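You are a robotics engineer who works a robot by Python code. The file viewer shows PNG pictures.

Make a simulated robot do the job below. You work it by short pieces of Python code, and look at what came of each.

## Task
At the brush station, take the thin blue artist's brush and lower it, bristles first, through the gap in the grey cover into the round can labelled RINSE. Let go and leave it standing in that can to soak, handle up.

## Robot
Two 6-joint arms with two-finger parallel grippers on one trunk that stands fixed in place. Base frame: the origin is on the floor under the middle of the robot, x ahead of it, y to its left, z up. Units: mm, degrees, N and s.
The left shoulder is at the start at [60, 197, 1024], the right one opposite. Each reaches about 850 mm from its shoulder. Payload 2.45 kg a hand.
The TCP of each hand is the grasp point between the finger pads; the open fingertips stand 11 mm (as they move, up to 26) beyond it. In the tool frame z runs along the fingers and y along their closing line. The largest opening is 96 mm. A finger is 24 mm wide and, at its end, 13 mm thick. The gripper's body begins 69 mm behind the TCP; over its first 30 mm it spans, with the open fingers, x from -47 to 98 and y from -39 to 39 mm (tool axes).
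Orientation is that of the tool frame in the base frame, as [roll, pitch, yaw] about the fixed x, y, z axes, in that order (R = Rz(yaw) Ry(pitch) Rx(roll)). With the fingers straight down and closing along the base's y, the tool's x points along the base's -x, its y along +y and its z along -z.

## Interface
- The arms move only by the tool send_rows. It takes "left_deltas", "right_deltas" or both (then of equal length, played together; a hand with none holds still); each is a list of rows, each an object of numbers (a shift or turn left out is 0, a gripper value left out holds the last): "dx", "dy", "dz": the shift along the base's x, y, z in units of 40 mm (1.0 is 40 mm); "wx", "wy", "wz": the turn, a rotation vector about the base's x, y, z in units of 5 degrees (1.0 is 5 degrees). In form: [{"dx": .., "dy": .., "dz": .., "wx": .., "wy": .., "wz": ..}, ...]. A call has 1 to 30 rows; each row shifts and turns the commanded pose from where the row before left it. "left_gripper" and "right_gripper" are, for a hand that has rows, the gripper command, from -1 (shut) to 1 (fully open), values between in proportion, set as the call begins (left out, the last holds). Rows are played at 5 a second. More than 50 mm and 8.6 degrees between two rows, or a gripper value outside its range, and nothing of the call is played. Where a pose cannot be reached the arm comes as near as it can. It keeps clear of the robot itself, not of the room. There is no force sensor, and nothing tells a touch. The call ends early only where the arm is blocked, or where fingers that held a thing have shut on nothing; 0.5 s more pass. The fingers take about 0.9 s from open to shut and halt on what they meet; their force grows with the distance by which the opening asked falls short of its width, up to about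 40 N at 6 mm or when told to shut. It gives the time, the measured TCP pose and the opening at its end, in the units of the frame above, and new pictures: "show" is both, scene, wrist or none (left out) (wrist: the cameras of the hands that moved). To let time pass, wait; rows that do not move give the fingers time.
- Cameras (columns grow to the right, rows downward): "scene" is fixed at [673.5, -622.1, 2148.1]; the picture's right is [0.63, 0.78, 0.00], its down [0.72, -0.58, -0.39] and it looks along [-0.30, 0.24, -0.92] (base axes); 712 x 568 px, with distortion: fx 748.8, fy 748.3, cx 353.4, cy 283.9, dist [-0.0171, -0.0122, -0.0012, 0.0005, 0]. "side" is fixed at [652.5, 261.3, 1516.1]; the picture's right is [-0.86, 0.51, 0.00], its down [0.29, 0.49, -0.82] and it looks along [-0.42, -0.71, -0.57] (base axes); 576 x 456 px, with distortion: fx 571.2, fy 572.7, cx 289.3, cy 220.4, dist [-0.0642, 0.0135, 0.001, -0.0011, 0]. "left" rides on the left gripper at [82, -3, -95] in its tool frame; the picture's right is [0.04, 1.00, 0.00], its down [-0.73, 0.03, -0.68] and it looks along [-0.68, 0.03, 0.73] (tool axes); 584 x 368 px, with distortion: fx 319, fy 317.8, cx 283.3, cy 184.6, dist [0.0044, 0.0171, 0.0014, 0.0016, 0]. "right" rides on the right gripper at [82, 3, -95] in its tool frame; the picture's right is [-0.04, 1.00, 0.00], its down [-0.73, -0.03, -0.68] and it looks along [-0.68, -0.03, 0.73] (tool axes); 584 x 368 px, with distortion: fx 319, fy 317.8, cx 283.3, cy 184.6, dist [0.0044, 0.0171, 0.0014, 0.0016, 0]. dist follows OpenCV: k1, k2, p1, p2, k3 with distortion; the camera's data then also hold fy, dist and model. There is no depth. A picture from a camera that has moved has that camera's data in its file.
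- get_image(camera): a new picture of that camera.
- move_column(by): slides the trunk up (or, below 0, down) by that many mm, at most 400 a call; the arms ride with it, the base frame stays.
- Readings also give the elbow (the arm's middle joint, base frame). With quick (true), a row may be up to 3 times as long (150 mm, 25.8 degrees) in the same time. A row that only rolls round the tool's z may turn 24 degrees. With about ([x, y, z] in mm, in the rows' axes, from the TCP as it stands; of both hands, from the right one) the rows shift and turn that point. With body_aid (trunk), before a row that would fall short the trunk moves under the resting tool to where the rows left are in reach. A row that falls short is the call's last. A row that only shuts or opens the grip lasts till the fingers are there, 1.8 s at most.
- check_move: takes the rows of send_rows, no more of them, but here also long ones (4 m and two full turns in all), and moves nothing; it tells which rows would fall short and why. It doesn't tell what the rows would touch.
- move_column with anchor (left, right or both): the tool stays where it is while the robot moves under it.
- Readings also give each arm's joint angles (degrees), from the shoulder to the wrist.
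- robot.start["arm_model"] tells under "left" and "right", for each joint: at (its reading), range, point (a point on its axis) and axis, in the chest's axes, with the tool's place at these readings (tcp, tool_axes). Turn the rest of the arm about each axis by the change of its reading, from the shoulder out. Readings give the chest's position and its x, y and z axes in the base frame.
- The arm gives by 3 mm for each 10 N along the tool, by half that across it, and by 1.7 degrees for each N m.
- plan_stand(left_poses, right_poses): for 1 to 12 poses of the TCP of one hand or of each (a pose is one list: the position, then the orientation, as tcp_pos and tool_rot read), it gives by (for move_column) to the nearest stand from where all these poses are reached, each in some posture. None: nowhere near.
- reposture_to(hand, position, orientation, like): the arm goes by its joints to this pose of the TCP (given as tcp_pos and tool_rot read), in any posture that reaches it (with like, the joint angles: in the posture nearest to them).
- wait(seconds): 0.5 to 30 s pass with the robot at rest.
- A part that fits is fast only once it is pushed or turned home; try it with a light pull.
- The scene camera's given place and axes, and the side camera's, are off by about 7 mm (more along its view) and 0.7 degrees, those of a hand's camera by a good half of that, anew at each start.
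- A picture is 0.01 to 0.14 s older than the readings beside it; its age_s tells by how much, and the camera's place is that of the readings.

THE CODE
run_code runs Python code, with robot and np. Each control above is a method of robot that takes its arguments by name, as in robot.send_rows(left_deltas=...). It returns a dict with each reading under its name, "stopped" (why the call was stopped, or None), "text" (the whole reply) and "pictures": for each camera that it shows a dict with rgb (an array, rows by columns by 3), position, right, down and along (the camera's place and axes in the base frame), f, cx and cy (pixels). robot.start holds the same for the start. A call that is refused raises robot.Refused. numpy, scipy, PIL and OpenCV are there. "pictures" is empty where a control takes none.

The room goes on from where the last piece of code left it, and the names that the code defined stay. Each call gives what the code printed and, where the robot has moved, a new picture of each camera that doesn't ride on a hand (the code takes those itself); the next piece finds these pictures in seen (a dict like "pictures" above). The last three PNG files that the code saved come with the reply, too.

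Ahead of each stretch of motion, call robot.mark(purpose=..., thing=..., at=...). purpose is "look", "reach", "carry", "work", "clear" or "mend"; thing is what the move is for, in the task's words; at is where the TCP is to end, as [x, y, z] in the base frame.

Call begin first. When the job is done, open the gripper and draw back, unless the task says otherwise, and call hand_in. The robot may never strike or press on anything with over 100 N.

Request:
begin()

```text
The code runs in /workdir/runs/start0.
t: 0.0
left_tcp_pos: [370.0, -2.8, 1225.0]
left_tool_rot: [180.0, 0.0, 180.0]
left_grip_width: 96.1
left_joint angles: [-47.0, 24.4, 0.0, 64.6, -14.0, 105.5, 45.0]
left_elbow: [175.6, 179.0, 1339.3]
right_tcp_pos: [408.7, -428.5, 1131.8]
right_tool_rot: [179.9, 0.0, 180.0]
right_grip_width: 95.8
right_joint angles: [16.6, 8.2, 0.0, 76.3, -19.2, 89.6, -17.5]
right_elbow: [137.7, -332.7, 1319.4]
trunk travel left (down, up): [-499.0, 91.0]
chest position: [1.4, -0.7, 1023.1]
chest axes: [[1.0, 0.0002, -0.0005], [-0.0002, 1.0, 0.0], [0.0005, 0.0, 1.0]]
at 0 s; pictures: scene, side
```

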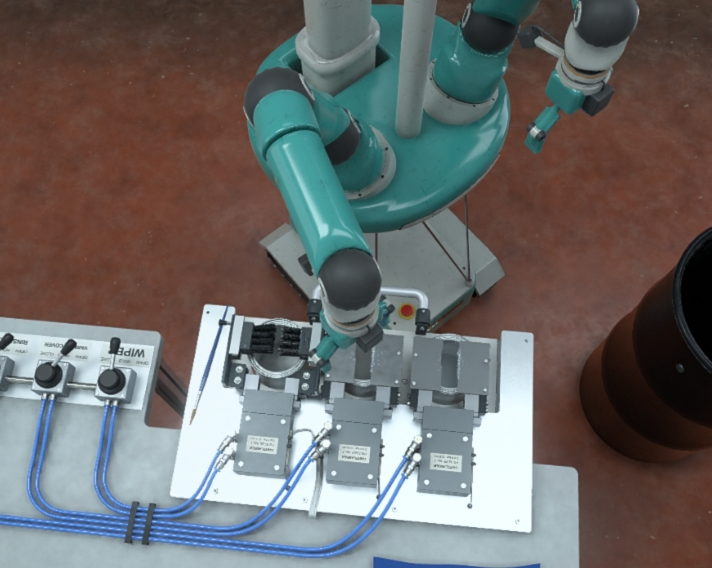

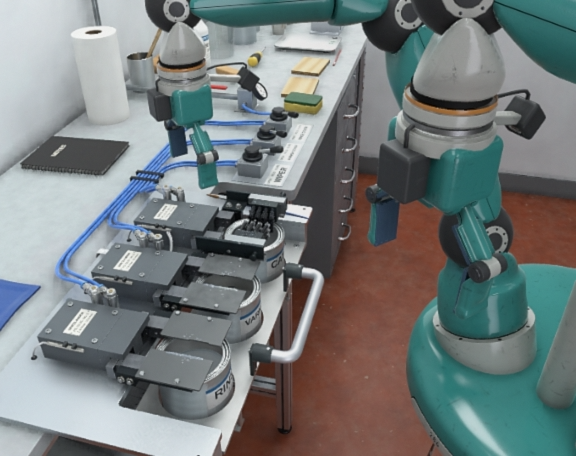

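```python
from PIL import Image
import cv2, json
print(robot.start.keys())
print(robot.start['text'])
print(robot.start['arm_model'])
P={}
for c in ['scene','side','left','right']:
    r=robot.get_image(camera=c)
    P[c]=r['pictures'][c]
    print(c,{k:v for k,v in P[c].items() if k!='rgb'})
def save(p,name,box=None,s=3):
    im=Image.fromarray(p['rgb'])
    if box: im=im.crop(box)
    im=im.resize((int(im.width*s),int(im.height*s)),Image.LANCZOS)
    im.save(name)
save(P['scene'],'a.png',(160,270,550,550),3.5)
save(P['side'],'b.png',(100,150,360,456),4)
save(P['right'],'c.png',None,2)
```

```text
dict_keys(['stopped', 'text', 't', 'left_tcp_pos', 'left_tool_rot', 'left_grip_width', 'left_joint angles', 'left_elbow', 'right_tcp_pos', 'right_tool_rot', 'right_grip_width', 'right_joint angles', 'right_elbow', 'trunk travel left (down, up)', 'chest position', 'chest axes', 'pictures', 'arm_model'])
t: 0.0
left_tcp_pos: [370.0, -2.8, 1225.0]
left_tool_rot: [180.0, 0.0, 180.0]
left_grip_width: 96.1
left_joint angles: [-47.0, 24.4, 0.0, 64.6, -14.0, 105.5, 45.0]
left_elbow: [175.6, 179.0, 1339.3]
right_tcp_pos: [408.7, -428.5, 1131.8]
right_tool_rot: [179.9, 0.0, 180.0]
right_grip_width: 95.8
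right_joint angles: [16.6, 8.2, 0.0, 76.3, -19.2, 89.6, -17.5]
right_elbow: [137.7, -332.7, 1319.4]
trunk travel left (down, up): [-499.0, 91.0]
chest position: [1.4, -0.7, 1023.1]
chest axes: [[1.0, 0.0002, -0.0005], [-0.0002, 1.0, 0.0], [0.0005, 0.0, 1.0]]
{'left': {'at': [-46.99, 24.42, 0.0, 64.62, -14.04, 105.46, 44.95], 'range': [[-129.0, 129.0], [-84.0, 118.0], [0.0, 0.0], [2.0, 147.0], [-164.0, 164.0], [-115.0, 115.0], [-172.0, 172.0]], 'point': [[59.6, 143.0, -147.0], [59.5, 197.2, 1.5], [87.8, 200.1, 97.8], [175.8, 179.5, 317.0], [237.7, 129.9, 374.5], [369.9, -2.2, 426.2], [369.9, -2.2, 356.2]], 'axis': [[-0.0004, 0.3429, 0.9394], [0.7313, 0.6408, -0.2336], [0.0, 0.0, 0.0], [0.7313, 0.6408, -0.2336], [-0.6819, 0.681, -0.2668], [0.7066, 0.7076, 0.0002], [-0.0004, 0.0001, 1.0]], 'slides': [False, False, False, False, False, False, False], 'tcp': [370.0, -2.2, 204.6], 'tool_axes': [[-1.0, 0.0001, -0.0004], [0.0001, 1.0, -0.0001], [0.0004, -0.0001, -1.0]]}, 'right': {'at': [16.65, 8.17, 0.0, 76.31, -19.16, 89.57, -17.51], 'range': [[-129.0, 129.0], [-84.0, 118.0], [0.0, 0.0], [2.0, 147.0], [-164.0, 164.0], [-115.0, 115.0], [-172.0, 172.0]], 'point': [[59.6, -142.9, -147.0], [59.5, -197.2, 1.5], [73.2, -235.1, 93.5], [138.7, -331.3, 300.0], [222.4, -370.0, 332.9], [407.4, -428.3, 331.5], [407.4, -428.3, 261.5]], 'axis': [[0.0004, 0.3429, -0.9394], [0.2863, 0.9, 0.3286], [0.0, 0.0, 0.0], [0.2863, 0.9, 0.3286], [0.9537, -0.3008, -0.007], [0.3009, 0.9537, 0.0004], [0.0006, 0.0002, -1.0]], 'slides': [False, False, False, False, False, False, False], 'tcp': [407.5, -428.3, 109.9], 'tool_axes': [[-1.0, 0.0, -0.0006], [0.0, 1.0, 0.0002], [0.0006, 0.0002, -1.0]]}}
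scene {'position': array([ 673.5, -622.1, 2148.1]), 'right': array([0.6289, 0.7774, 0.    ]), 'down': array([ 0.7166, -0.5797, -0.3879]), 'along': array([-0.3016,  0.244 , -0.9217]), 'f': 748.8, 'cx': 353.4, 'cy': 283.9, 'fy': 748.3, 'dist': array([-0.0171, -0.0122, -0.0012,  0.0005,  0.    ]), 'model': 'radial', 'age_s': 0.036}
side {'position': array([ 652.5,  261.3, 1516.1]), 'right': array([-0.8615,  0.5078,  0.    ]), 'down': array([ 0.2886,  0.4897, -0.8228]), 'along': array([-0.4178, -0.7088, -0.5684]), 'f': 571.2, 'cx': 289.3, 'cy': 220.4, 'fy': 572.7, 'dist': array([-0.0642,  0.0135,  0.001 , -0.0011,  0.    ]), 'model': 'radial', 'age_s': 0.032}
left {'position': array([ 288.7,   -6.9, 1320.2]), 'right': array([-4.120e-02,  9.992e-01, -5.000e-04]), 'down': array([0.7345, 0.0307, 0.6779]), 'along': array([ 0.6773,  0.0276, -0.7351]), 'f': 319.0, 'cx': 283.3, 'cy': 184.6, 'fy': 317.8, 'dist': array([0.0044, 0.0171, 0.0014, 0.0016, 0.    ]), 'model': 'radial', 'age_s': 0.034}
right {'position': array([ 326.1, -425. , 1225.1]), 'right': array([3.900e-02, 9.992e-01, 8.000e-04]), 'down': array([ 0.734 , -0.0292,  0.6785]), 'along': array([ 0.678 , -0.026 , -0.7345]), 'f': 319.0, 'cx': 283.3, 'cy': 184.6, 'fy': 317.8, 'dist': array([0.0044, 0.0171, 0.0014, 0.0016, 0.    ]), 'model': 'radial', 'age_s': 0.04}
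at 0 s; pictures: a.png, b.png, c.png
```

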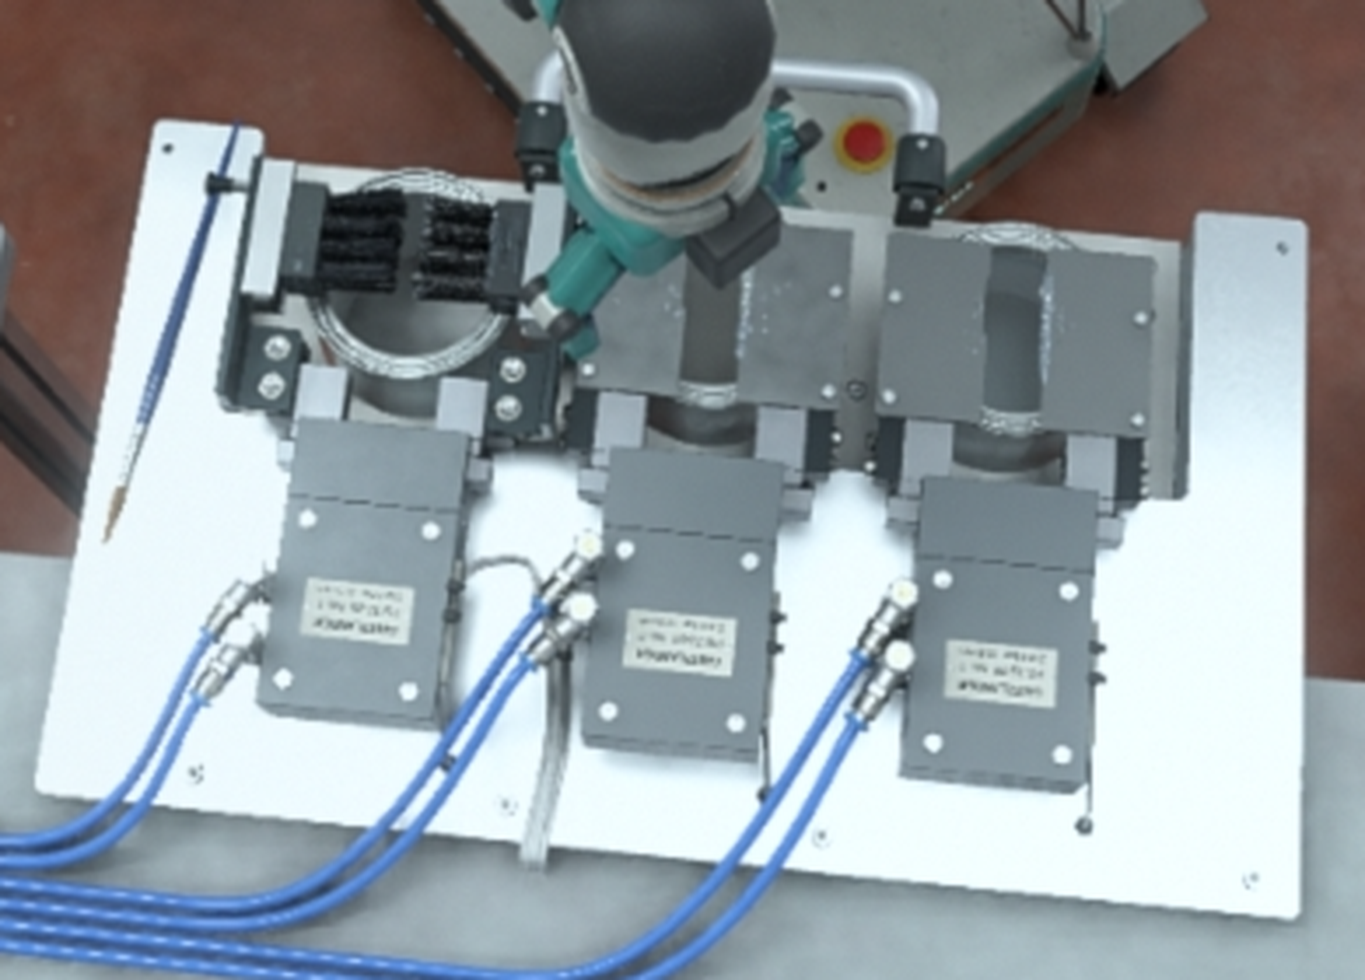

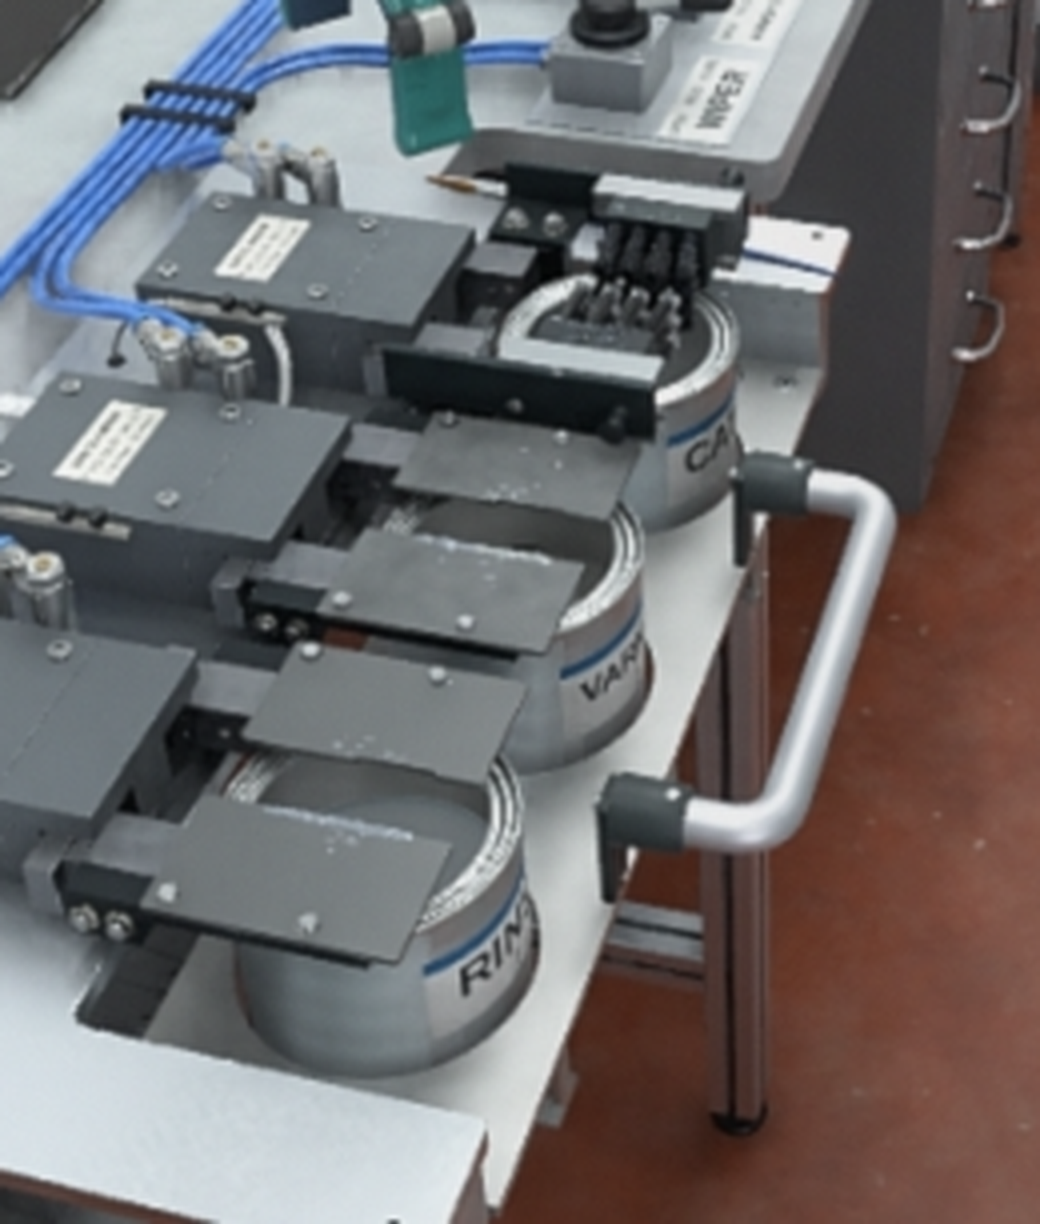

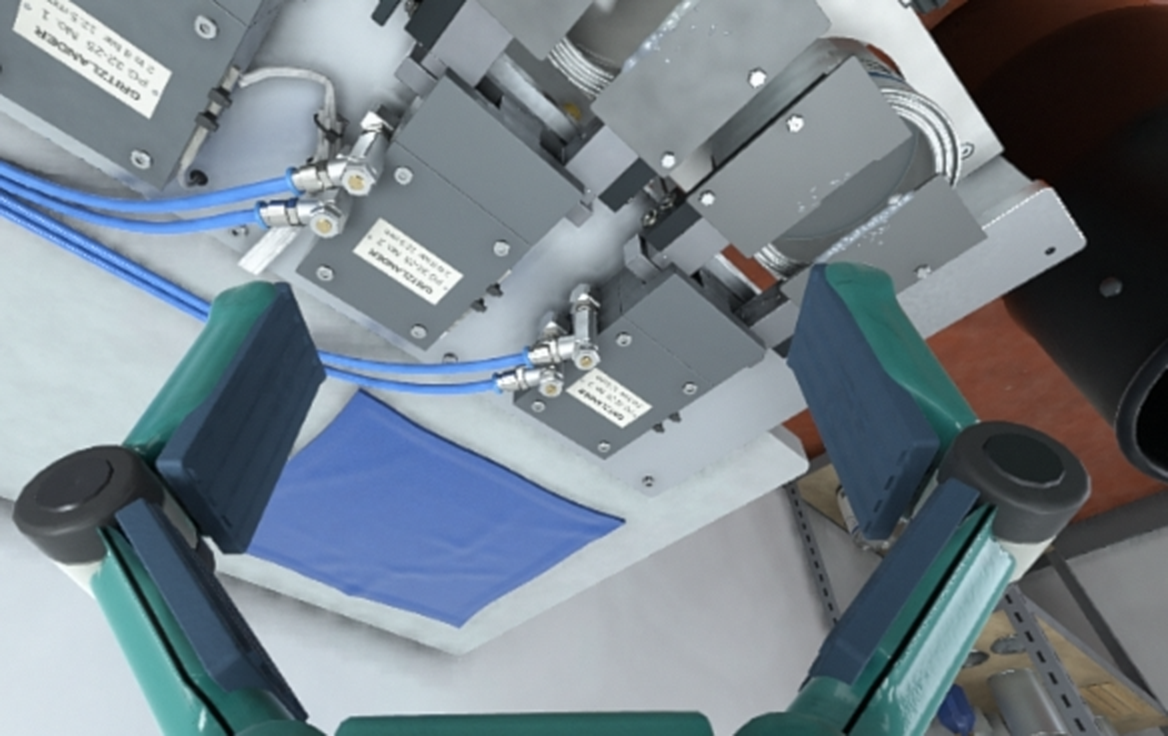

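```python
def K(p): return np.array([[p['f'],0,p['cx']],[0,p['fy'],p['cy']],[0,0,1.]])
def Rm(p): return np.stack([p['right'],p['down'],p['along']],1)
def ray(p,uv):
    n=cv2.undistortPoints(np.array([[uv]],float),K(p),np.array(p['dist'],float))[0,0]
    d=Rm(p)@np.array([n[0],n[1],1.]); return np.array(p['position'],float),d/np.linalg.norm(d)
def proj(p,X):
    X=np.atleast_2d(np.array(X,float))
    c=(X-p['position'])@Rm(p)
    return cv2.projectPoints(c,np.zeros(3),np.zeros(3),K(p),np.array(p['dist'],float))[0][:,0]
def tri(*obs):
    A=np.zeros((3,3));b=np.zeros(3);rs=[]
    for p,uv in obs:
        o,d=ray(p,uv);M=np.eye(3)-np.outer(d,d);A+=M;b+=M@o;rs.append((o,M))
    X=np.linalg.solve(A,b)
    return X.round(1),[round(float(np.linalg.norm(M@(X-o))),1) for o,M in rs]
def atz(p,uv,z):
    o,d=ray(p,uv);return (o+d*(z-o[2])/d[2]).round(1)
def A_(u,v): return (160+(u+.5)/3.5-.5,270+(v+.5)/3.5-.5)
def B_(u,v): return (100+(u+.5)/4-.5,150+(v+.5)/4-.5)
def C_(u,v): return ((u+.5)/2-.5,(v+.5)/2-.5)
S,D,R_,L_=P['scene'],P['side'],P['right'],P['left']
print('tip',tri((S,A_(105,543)),(D,B_(425,179))))
print('end',tri((S,A_(238,124)),(D,B_(838,274))))
print('hole',tri((S,A_(167,148)),(D,B_(818,235))))
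print('rinse screws')
print(tri((S,A_(895,296)),(D,B_(437,675)),(R_,C_(795,123))))
print(tri((S,A_(888,397)),(D,B_(311,650)),(R_,C_(708,198))))
print(tri((S,A_(1142,317)),(D,B_(309,920)),(R_,C_(923,271))))
print(tri((S,A_(1137,418)),(D,B_(167,890))))
print('varn screws')
print(tri((S,A_(836,291)),(D,B_(465,621)),(R_,C_(757,77))))
print(tri((S,A_(828,391)),(D,B_(341,599)),(R_,C_(668,160))))
save(P['left'],'c.png',None,2)
save(P['scene'],'a.png',(170,290,290,440),7)
save(P['side'],'b.png',(190,170,330,270),8)
```

```text
tip (array([ 297. , -667.5,  904.4]), [3.7, 3.7])
end (array([ 159.9, -493.6,  901.3]), [3.6, 3.6])
hole (array([ 148.1, -529.4,  899.7]), [4.4, 4.4])
rinse screws
(array([ 446.5, -312.4,  931.5]), [12.7, 2.7, 11.6])
(array([ 481.9, -348. ,  932.8]), [12.4, 2.3, 12.3])
(array([ 530. , -227.3,  934.2]), [12.4, 1.7, 11.4])
(array([ 565.1, -254.2,  944.6]), [3.2, 3.2])
varn screws
(array([ 425.8, -333.2,  931.6]), [12.7, 2.8, 11.8])
(array([ 461.5, -368.8,  932.6]), [12.9, 2.8, 12.9])
at 0 s; pictures: c.png, a.png, b.png
```

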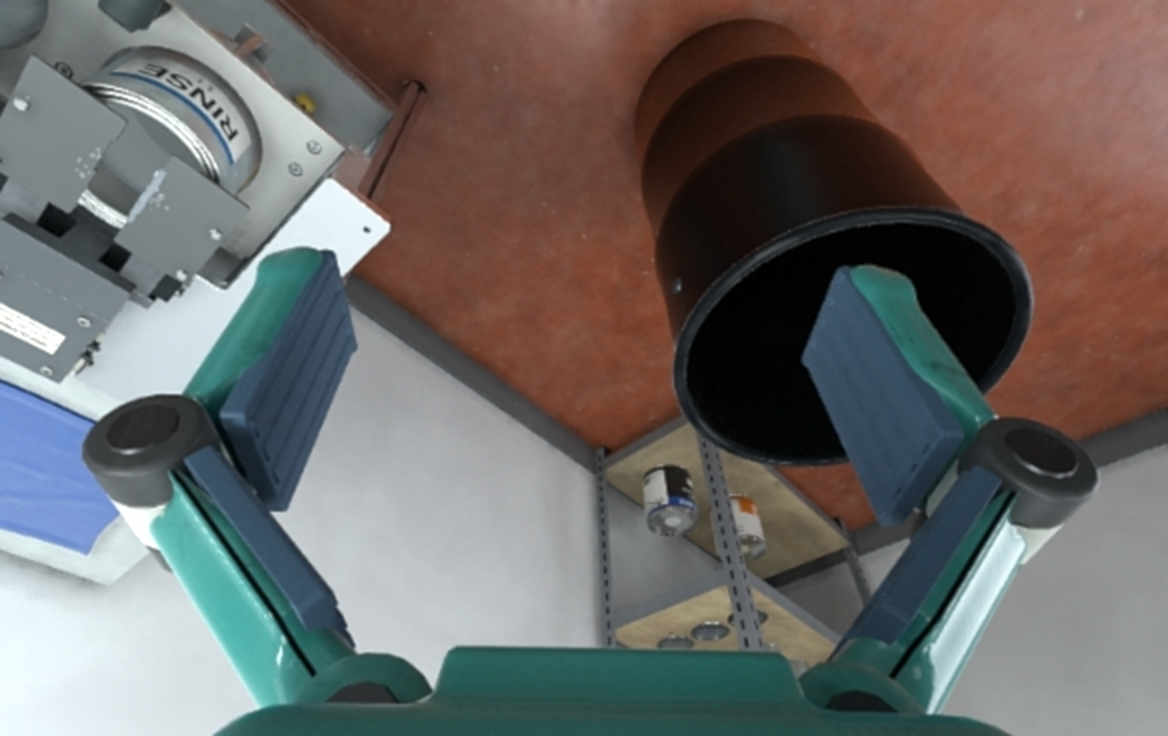

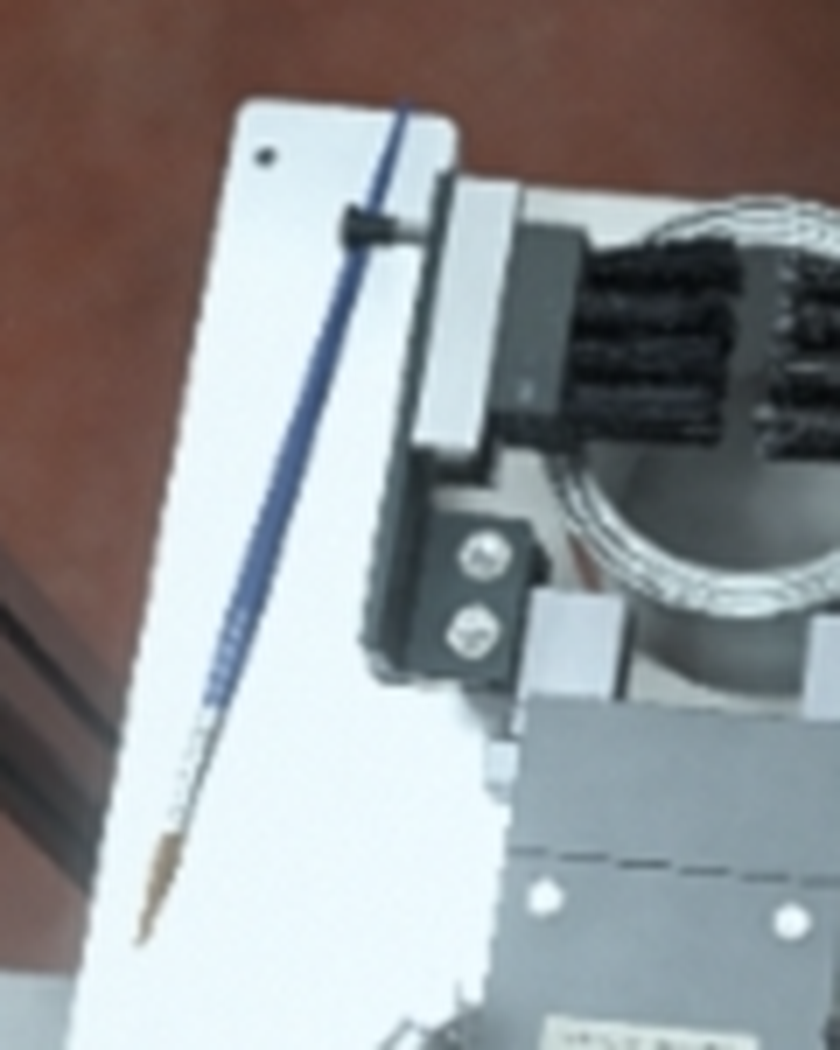

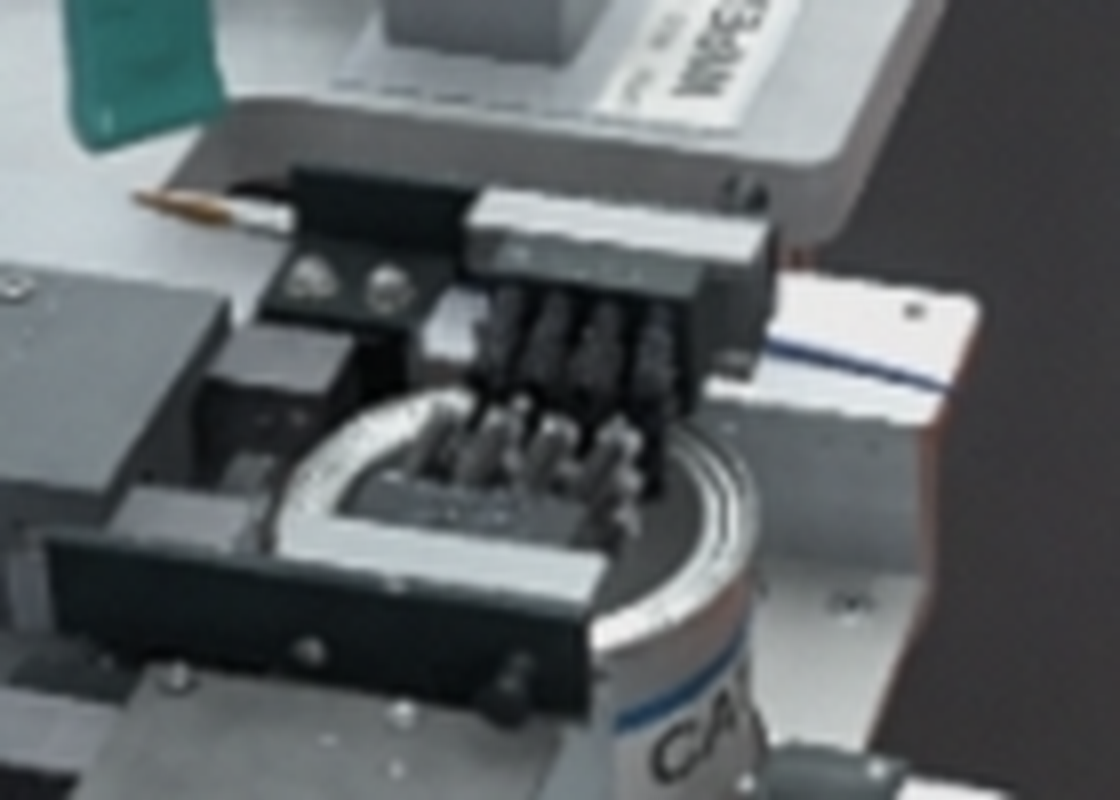

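```python
from scipy.optimize import least_squares
from scipy.spatial.transform import Rotation as Ro
F={
'r1':dict(S=A_(895,296),D=B_(437,675),R=C_(795,123),L=C_(21,103)),
'r2':dict(S=A_(888,397),D=B_(311,650),R=C_(708,198)),
'r3':dict(S=A_(1142,317),D=B_(309,920),R=C_(923,271),L=C_(215,234)),
'r4':dict(S=A_(1137,418),D=B_(167,890),L=C_(181,276)),
'hR':dict(S=A_(1282,246),R=C_(1050,250),L=C_(367,229)),
'v3':dict(S=A_(836,291),D=B_(465,621),R=C_(757,77)),
'v4':dict(S=A_(828,391),D=B_(341,599),R=C_(668,160)),
'v2':dict(S=A_(588,369),D=B_(447,419)),
'g31':dict(S=A_(942,579),R=C_(624,340),D=B_(59,649)),
'g32':dict(S=A_(1069,591),R=C_(689,388),L=C_(84,322)),
'g33':dict(S=A_(933,742),R=C_(538,406)),
'g34':dict(S=A_(1062,754),R=C_(604,447),L=C_(46,371)),
'g21':dict(S=A_(625,549),R=C_(403,175),D=B_(231,411)),
'g22':dict(S=A_(750,561),R=C_(501,247),D=B_(167,497)),
'g23':dict(S=A_(608,711),R=C_(324,272),D=B_(71,386)),
'g24':dict(S=A_(736,722),R=C_(419,331),D=B_(2,468)),
'g12':dict(S=A_(430,530),R=C_(205,27),D=B_(318,291)),
'g14':dict(S=A_(409,691),R=C_(141,159),D=B_(167,269)),
'g11':dict(S=A_(307,518),D=B_(367,222)),
'g13':dict(S=A_(283,679),D=B_(221,203)),
'hL':dict(S=A_(167,148),D=B_(818,235)),
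'tip':dict(S=A_(105,543),D=B_(425,179)),
'end':dict(S=A_(238,122),D=B_(838,274)),
'p4':dict(S=A_(1251,881),R=C_(648,481)),
'p3':dict(S=A_(821,837),R=C_(450,357)),
}
def corr(p,x):
    q=dict(p);R=Ro.from_rotvec(np.radians(x[3:6])).as_matrix()
    M=Rm(p)@R
    q['position']=np.array(p['position'])+Rm(p)@x[:3];q['right'],q['down'],q['along']=M.T
    return q
cams=dict(S=(S,'S'),D=(D,'D'),R=(R_,'R'),L=(L_,'L'))
def bundle(F,cams,extra=None):
    keys=['S','D','R','L'];names=list(F)
    sig={'S':[5,5,9,.5,.5,.5],'D':[5,5,9,.5,.5,.5],'R':[2.5,2.5,4,.28,.28,.28],'L':[2.5,2.5,4,.28,.28,.28]}
    X0=np.array([tri(*[(cams[c][0],uv) for c,uv in F[n].items()])[0] for n in names])
    def unpack(x):
        E={k:x[6*i:6*i+6] for i,k in enumerate(keys)}
        return E,{c:corr(p,E[k]) for c,(p,k) in cams.items()},dict(zip(names,x[24:].reshape(-1,3)))
    def res(x):
        E,C,X=unpack(x);r=[]
        for k in keys:r+=list(E[k]/sig[k])
        for n in names:
            for c,uv in F[n].items(): r+=list((proj(C[c],X[n])[0]-uv)/0.4)
        for grp in (['r1','r2','r3','r4','v2','v3','v4'],[n for n in names if n[0]=='g'],['hR','hL','p3','p4']):
            z=np.array([X[n][2] for n in grp]);r+=list((z-z.mean())/0.5)
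        if extra: r+=list(extra(E,C,X))
        return np.array(r)
    s=least_squares(res,np.r_[np.zeros(24),X0.ravel()],loss='soft_l1',f_scale=2)
    E,C,X=unpack(s.x)
    for k in keys: print(k,E[k].round(2))
    for n in names: print(n,X[n].round(1),{c:(proj(C[c],X[n])[0]-uv).round(1).tolist() for c,uv in F[n].items()})
    return E,C,X
E,C,X=bundle(F,cams)
```

```text
S [-4.07  2.25 -7.58 -0.46 -0.57  0.6 ]
D [ 1.93 -3.33 -0.71  0.49 -0.09  0.28]
R [ 2.71 -0.9   2.7   0.15  0.07 -0.02]
L [-1.14  0.61  0.15  0.11  0.01 -0.13]
r1 [ 443.8 -323.7  935. ] {'S': [0.3, 0.1], 'D': [0.1, -0.1], 'R': [0.1, -0.1], 'L': [-0.2, 0.1]}
r2 [ 479.1 -359.   935.4] {'S': [0.3, -0.3], 'D': [-0.0, 0.0], 'R': [-0.2, -0.1]}
r3 [ 526.6 -239.9  935.5] {'S': [-0.4, -0.0], 'D': [0.0, 0.1], 'R': [-0.0, 0.1], 'L': [0.2, 0.0]}
r4 [ 562.4 -275.6  935.6] {'S': [0.0, 0.3], 'D': [0.1, -0.0], 'L': [0.1, -0.2]}
hR [ 540.5 -148.1  898. ] {'S': [0.1, 0.2], 'R': [0.1, -0.2], 'L': [-0.1, 0.1]}
v3 [ 423.2 -344.2  935.3] {'S': [0.0, -0.1], 'D': [0.1, -0.0], 'R': [-0.1, 0.1]}
v4 [ 458.8 -379.6  935.4] {'S': [0.1, 0.0], 'D': [-0.0, -0.0], 'R': [-0.0, -0.1]}
v2 [ 377.7 -461.5  935.4] {'S': [0.1, 0.2], 'D': [0.2, -0.1]}
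g31 [ 561.4 -398.5  943.5] {'S': [0.2, -0.1], 'R': [-0.1, -0.3], 'D': [-0.3, -0.1]}
g32 [ 602.5 -357.6  943.1] {'S': [-0.1, 0.0], 'R': [0.2, 0.3], 'L': [-0.1, -0.1]}
g33 [ 613.9 -450.9  943.4] {'S': [-0.1, 0.1], 'R': [0.1, 0.0]}
g34 [ 654.7 -409.7  943.6] {'S': [-0.2, 0.0], 'R': [-0.0, -0.0], 'L': [0.2, 0.0]}
g21 [ 457.5 -503.   943.5] {'S': [-0.0, -0.0], 'R': [0.0, -0.1], 'D': [-0.3, -0.0]}
g22 [ 498.3 -461.9  943.3] {'S': [-0.2, -0.1], 'R': [-0.0, 0.2], 'D': [0.2, 0.1]}
g23 [ 509.7 -555.5  943.2] {'S': [-0.3, -0.1], 'R': [0.1, 0.2], 'D': [-0.0, -0.2]}
g24 [ 550.6 -513.8  943.5] {'S': [-0.1, -0.0], 'R': [-0.0, 0.0], 'D': [-0.0, 0.2]}
g12 [ 393.1 -567.7  943.5] {'S': [-0.0, 0.1], 'R': [0.1, -0.1], 'D': [-0.2, -0.1]}
g14 [ 445.7 -619.8  943.4] {'S': [0.0, 0.0], 'R': [0.0, -0.0], 'D': [0.0, -0.0]}
g11 [ 352.  -608.8  943.5] {'S': [-0.0, 0.1], 'D': [0.1, 0.1]}
g13 [ 405.  -661.2  943.4] {'S': [0.0, 0.1], 'D': [0.1, -0.0]}
hL [ 139.6 -550.1  898. ] {'S': [-0.0, -0.0], 'D': [-0.0, 0.0]}
tip [ 289.9 -690.6  904.9] {'S': [0.1, 0.2], 'D': [0.2, -0.1]}
end [ 151.4 -513.6  899.5] {'S': [-0.1, -0.3], 'D': [-0.3, 0.1]}
p4 [ 751.5 -372.3  898.1] {'S': [0.4, -0.2], 'R': [-0.4, -0.3]}
p3 [ 610.9 -512.3  897.8] {'S': [-0.0, -0.2], 'R': [-0.1, 0.2]}
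at 0 s; pictures: none, as the robot has not moved
```

```python
Sc,Dc,Rc,Lc=C['S'],C['D'],C['R'],C['L']
u=X['hR']-X['hL'];u[2]=0;u/=np.linalg.norm(u);v=np.array([u[1],-u[0],0]);O=X['hL'].copy();O[2]=0
print(u,v)
def st(p): p=np.array(p,float)-O;return np.array([p@u,p@v,p[2]]).round(1)
def ts(a,b,z): return O+a*u+b*v+np.array([0,0,z])
for n in X: print(n,st(X[n]))
def A7(a,b): return (170+(a+.5)/7-.5,290+(b+.5)/7-.5)
def B8(a,b): return (190+(a+.5)/8-.5,170+(b+.5)/8-.5)
for n,a,b in [('bar front outer',(457,179),(765,220)),('bar front inner',(520,183),(750,258)),('bar back outer',(415,443),(487,188)),('bar back inner',(476,449),(467,222)),('knob',(365,228),(742,190)),('screw1',(484,553),(387,283)),('screw2',(472,632),(311,276)),('plate back top',(364,640),(293,170))]:
    x,e=tri((Sc,A7(*a)),(Dc,B8(*b)));print(n,x,st(x),e)
# gap
for n,uv in [('a',(988,245)),('b',(982,405)),('c',(1047,250)),('d',(1042,410))]:
    print(n,st(atz(Sc,A_(*uv),934)))
for uv in [(243,736),(487,783),(200,795),(450,842),(526,682),(402,962)]:
    print('D',uv,st(atz(Dc,B_(*uv),934)))
for uv in [(912,133),(940,177),(988,238),(855,57)]:
    print('R',uv,st(atz(Rc,C_(*uv),934)))
for uv in [(127,122),(173,155),(249,208),(33,56),(70,212),(114,240)]:
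    print('L',uv,st(atz(Lc,C_(*uv),934)))
save(L_,'a.png',(0,0,210,180),6)
save(D,'b.png',(130,300,330,456),6)
save(D,'c.png',(340,20,576,320),4)
```

```text
[0.7061895  0.70802288 0.        ] [ 0.70802288 -0.7061895   0.        ]
r1 [375.2  55.5 935. ]
r2 [375.1 105.4 935.4]
r3 [493.   55.  935.5]
r4 [493.  105.5 935.6]
hR [567.8  -0.  898. ]
v3 [346.1  55.4 935.3]
v4 [346.2 105.6 935.4]
v2 [230.9 106.  935.4]
g31 [405.3 191.6 943.5]
g32 [463.3 191.8 943.1]
g33 [405.2 265.8 943.4]
g34 [463.2 265.6 943.6]
g21 [257.9 191.8 943.5]
g22 [315.8 191.6 943.3]
g23 [257.6 265.8 943.2]
g24 [316.  265.3 943.5]
g12 [166.6 191.9 943.5]
g14 [166.8 266.  943.4]
g11 [108.5 191.8 943.5]
g13 [108.8 266.4 943.4]
hL [  0.   0. 898.]
tip [  6.8 205.6 904.9]
end [ 34.2 -17.4 899.5]
p4 [558.1 307.7 898.1]
p3 [359.7 307.  897.8]
bar front outer [ 200.1 -520.9  959.3] [ 63.5  22.2 959.3] [0.4, 0.4]
bar front inner [ 210.5 -509.6  958.5] [ 78.8  21.6 958.5] [0.2, 0.2]
bar back outer [ 248.  -568.   958.6] [ 63.9  89.4 958.6] [0.1, 0.1]
bar back inner [ 258.5 -557.7  958.2] [ 78.6  89.6 958.2] [0.1, 0.1]
knob [ 192.9 -545.   952.3] [ 41.3  34.1 952.3] [0.8, 0.8]
screw1 [ 274.3 -570.4  939.5] [ 80.8 109.7 939.5] [0.1, 0.1]
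screw2 [ 287.7 -584.   938.4] [ 80.6 128.8 938.4] [0.2, 0.2]
plate back top [ 279.6 -605.8  954.5] [ 59.5 138.5 954.5] [1.1, 1.1]
a [418.1  24.8 934. ]
b [419.6 105.1 934. ]
c [446.8  24.7 934. ]
d [448.1 105.  934. ]
D (243, 736) [420.6 111.9 934. ]
D (487, 783) [420.3  20.1 934. ]
D (200, 795) [450.3 114.4 934. ]
D (450, 842) [448.8  23.  934. ]
D (526, 682) [370.   23.3 934. ]
D (402, 962) [500.1  20.  934. ]
R (912, 133) [418.8  22.5 934. ]
R (940, 177) [448.9  23.9 934. ]
R (988, 238) [499.2  23.1 934. ]
R (855, 57) [370.3  22.9 934. ]
L (127, 122) [420.3  21.9 934. ]
L (173, 155) [448.1  21.9 934. ]
L (249, 208) [498.5  20.9 934. ]
L (33, 56) [370.7  22.5 934. ]
L (70, 212) [420.3 111.4 934. ]
L (114, 240) [448.4 112.1 934. ]
at 0 s; pictures: a.png, b.png, c.png
```

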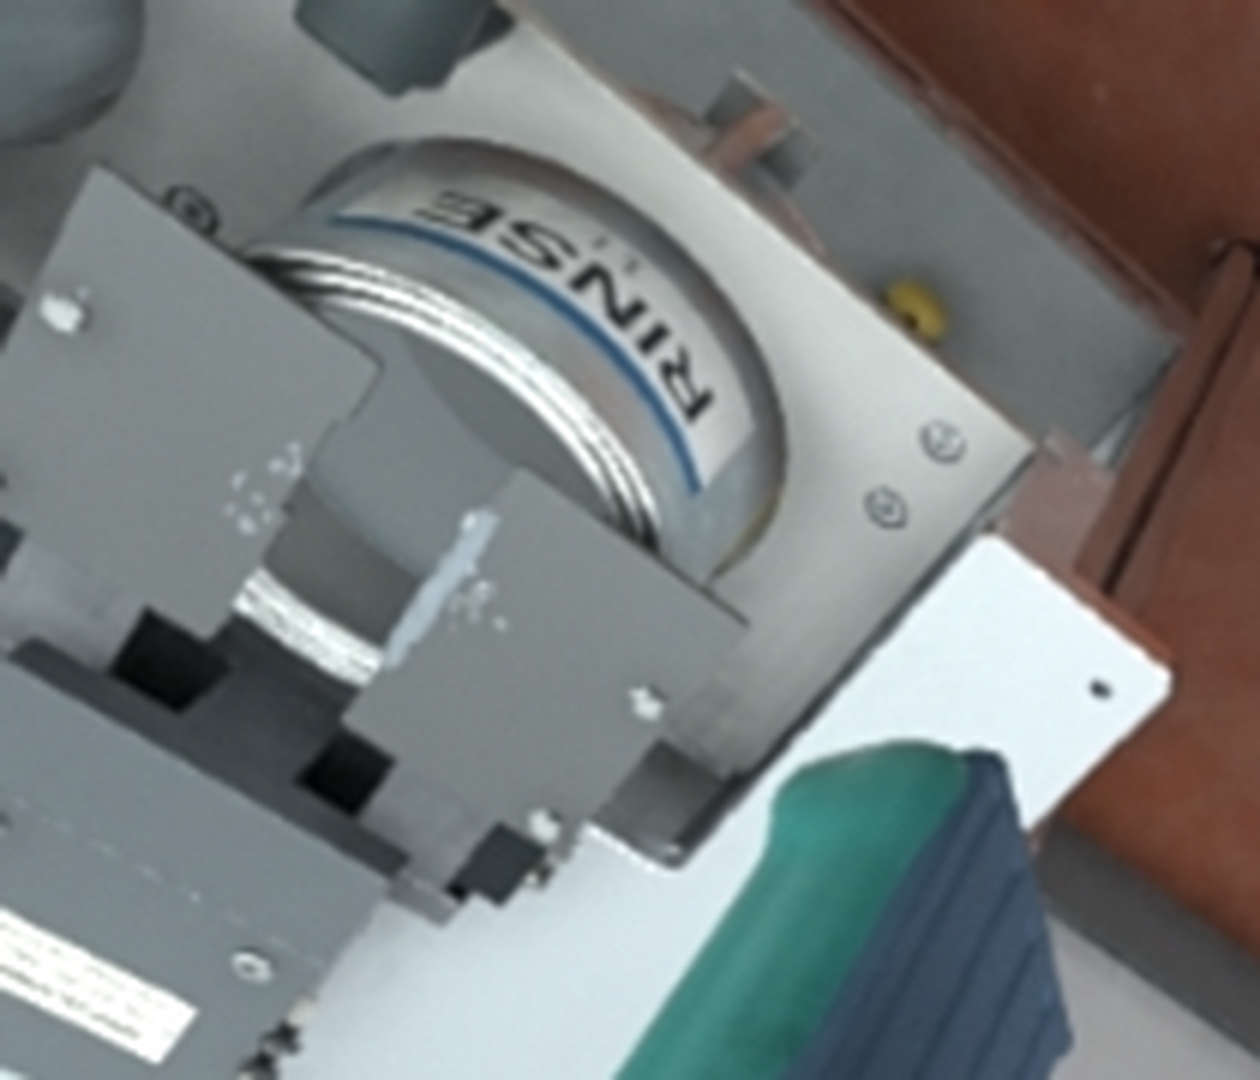

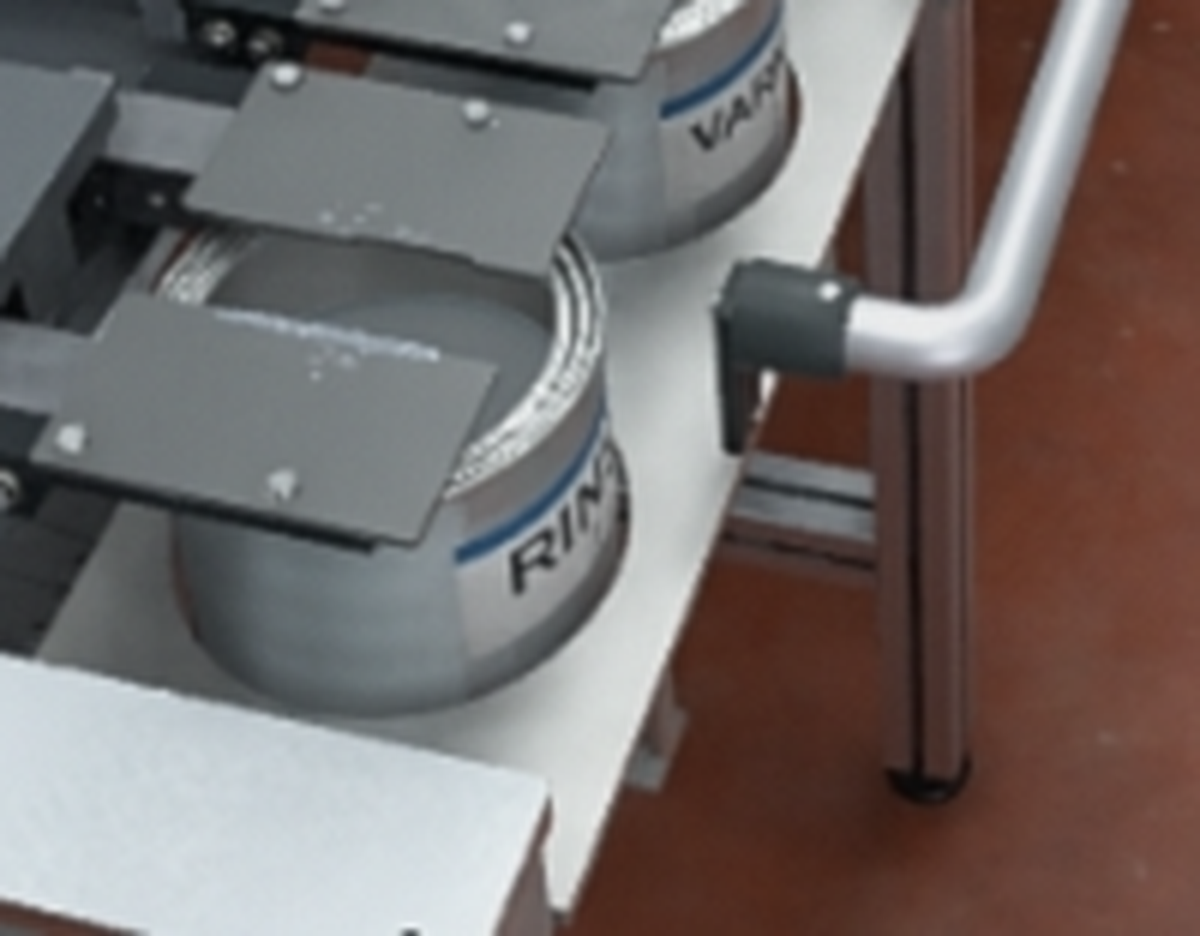

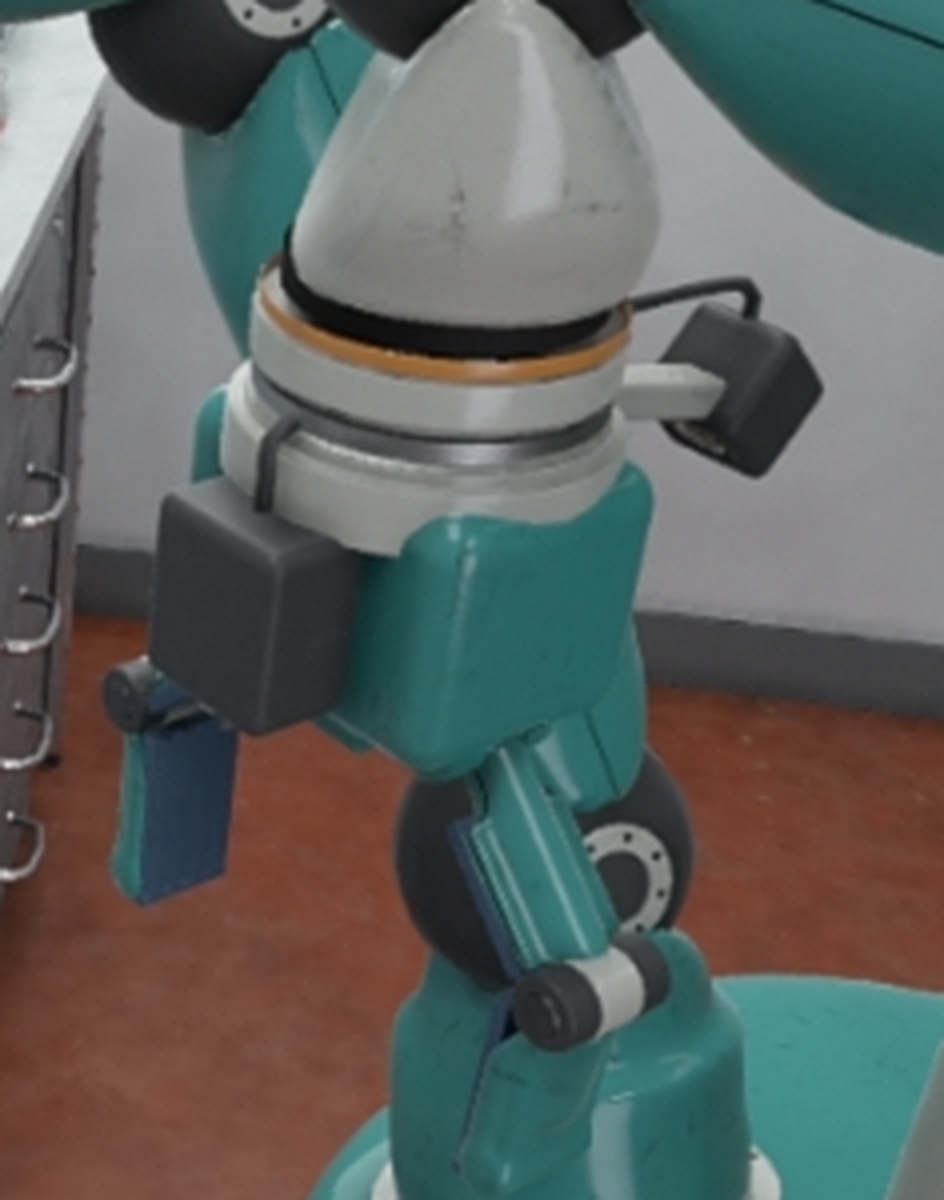

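```python
def L6(a,b): return ((a+.5)/6-.5,(b+.5)/6-.5)
def D6(a,b): return (130+(a+.5)/6-.5,300+(b+.5)/6-.5)
x,e=tri((Sc,A_(856,389)),(Lc,L6(191,210)));print('tray screw',st(x),e)
for q in [(942,440),(885,507)]:
    x,e=tri((Rc,C_(967,150)),(Lc,L6(*q)));print('tray screw',st(x),e)
def fitc(obs,z0,fixz=False):
    def r(x):
        return [np.hypot(*((atz_(p,uv,z0 if fixz else x[2])-ts(x[0],x[1],0))[:2]))-x[3] for p,uv in obs]
    s=least_squares(r,[434,64,z0,50]);print(s.x.round(1),np.round(s.fun,1))
def atz_(p,uv,z):
    o,d=ray(p,uv);return (o+d*(z-o[2])/d[2])
fitc([(Lc,L6(*q)) for q in [(430,137),(560,160),(700,250),(775,380),(785,470),(750,550)]]+[(Dc,D6(*q)) for q in [(200,645),(280,703),(380,716),(500,685),(590,610),(628,530)]],850)
fitc([(Lc,L6(*q)) for q in [(330,305),(430,340),(520,410),(600,505),(260,568),(380,650)]]+[(Dc,D6(*q)) for q in [(553,290),(553,350),(510,410),(210,295),(255,235)]]+[(Sc,A_(1012,408)),(Sc,A_(1016,246))],920)
fitc([(Lc,L6(*q)) for q in [(300,243),(430,272),(560,360),(650,500),(235,608),(365,690)]]+[(Dc,D6(*q)) for q in [(606,310),(590,390),(520,465),(160,290)]]+[(Sc,A_(1012,434)),(Sc,A_(1018,222))],920)
# handle
for n,a,b in [('handle post R',A_(918,148),B_(673,793)),('handle post L',A_(542,112),B_(790,464))]:
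    x,e=tri((Sc,a),(Dc,b));print(n,st(x),e)
# rectified top view at z=903
def ortho(p,z,u0,u1,v0,v1,s=4):
    uu,vv=np.meshgrid(np.arange(u0,u1,1/s),np.arange(v0,v1,1/s))
    W=O+uu[...,None]*u+vv[...,None]*v+np.array([0,0,z])
    m=proj(p,W.reshape(-1,3)).reshape(*uu.shape,2).astype(np.float32)
    im=cv2.remap(p['rgb'],m[...,0],m[...,1],cv2.INTER_CUBIC).copy()
    for a in range(int(np.ceil(u0/20)*20),u1,20):
        cv2.putText(im,str(a),(int((a-u0)*s)-10,12),0,.4,(255,255,0),1)
        for b in range(int(np.ceil(v0/20)*20),v1,20):
            cv2.circle(im,(int((a-u0)*s),int((b-v0)*s)),2,(255,0,0),-1)
            if a-u0<20: cv2.putText(im,str(b),(0,int((b-v0)*s)+4),0,.4,(255,255,0),1)
    return im
Image.fromarray(ortho(Sc,902,-60,140,-40,240)).save('a.png')
```

```text
tray screw [361.8  80.6 851.7] [0.1, 0.1]
tray screw [507.3   0.  853. ] [0.1, 0.1]
tray screw [501.    6.9 871.6] [8.1, 8.1]
[433.8  60.7 849.7  55.9] [-0.5  0.3  2.   0.1 -0.3  0.3  0.   0.3 -0.4 -0.7 -1.2 -0.1]
[432.8  60.1 919.9  42. ] [ 0.4 -0.3 -1.7  1.  -0.4  0.1 -0.1  1.1  1.  -0.7  1.4 -0.6 -1.2]
[433.3  60.2 919.1  54.9] [-0.6  1.4  1.2 -1.3  1.3  1.1 -1.   0.4  0.9 -1.2 -1.  -1.2]
handle post R [382.  -34.5 903.3] [0.7, 0.7]
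handle post L [190.8 -33.1 907.5] [1.0, 1.0]
at 0 s; pictures: a.png
```

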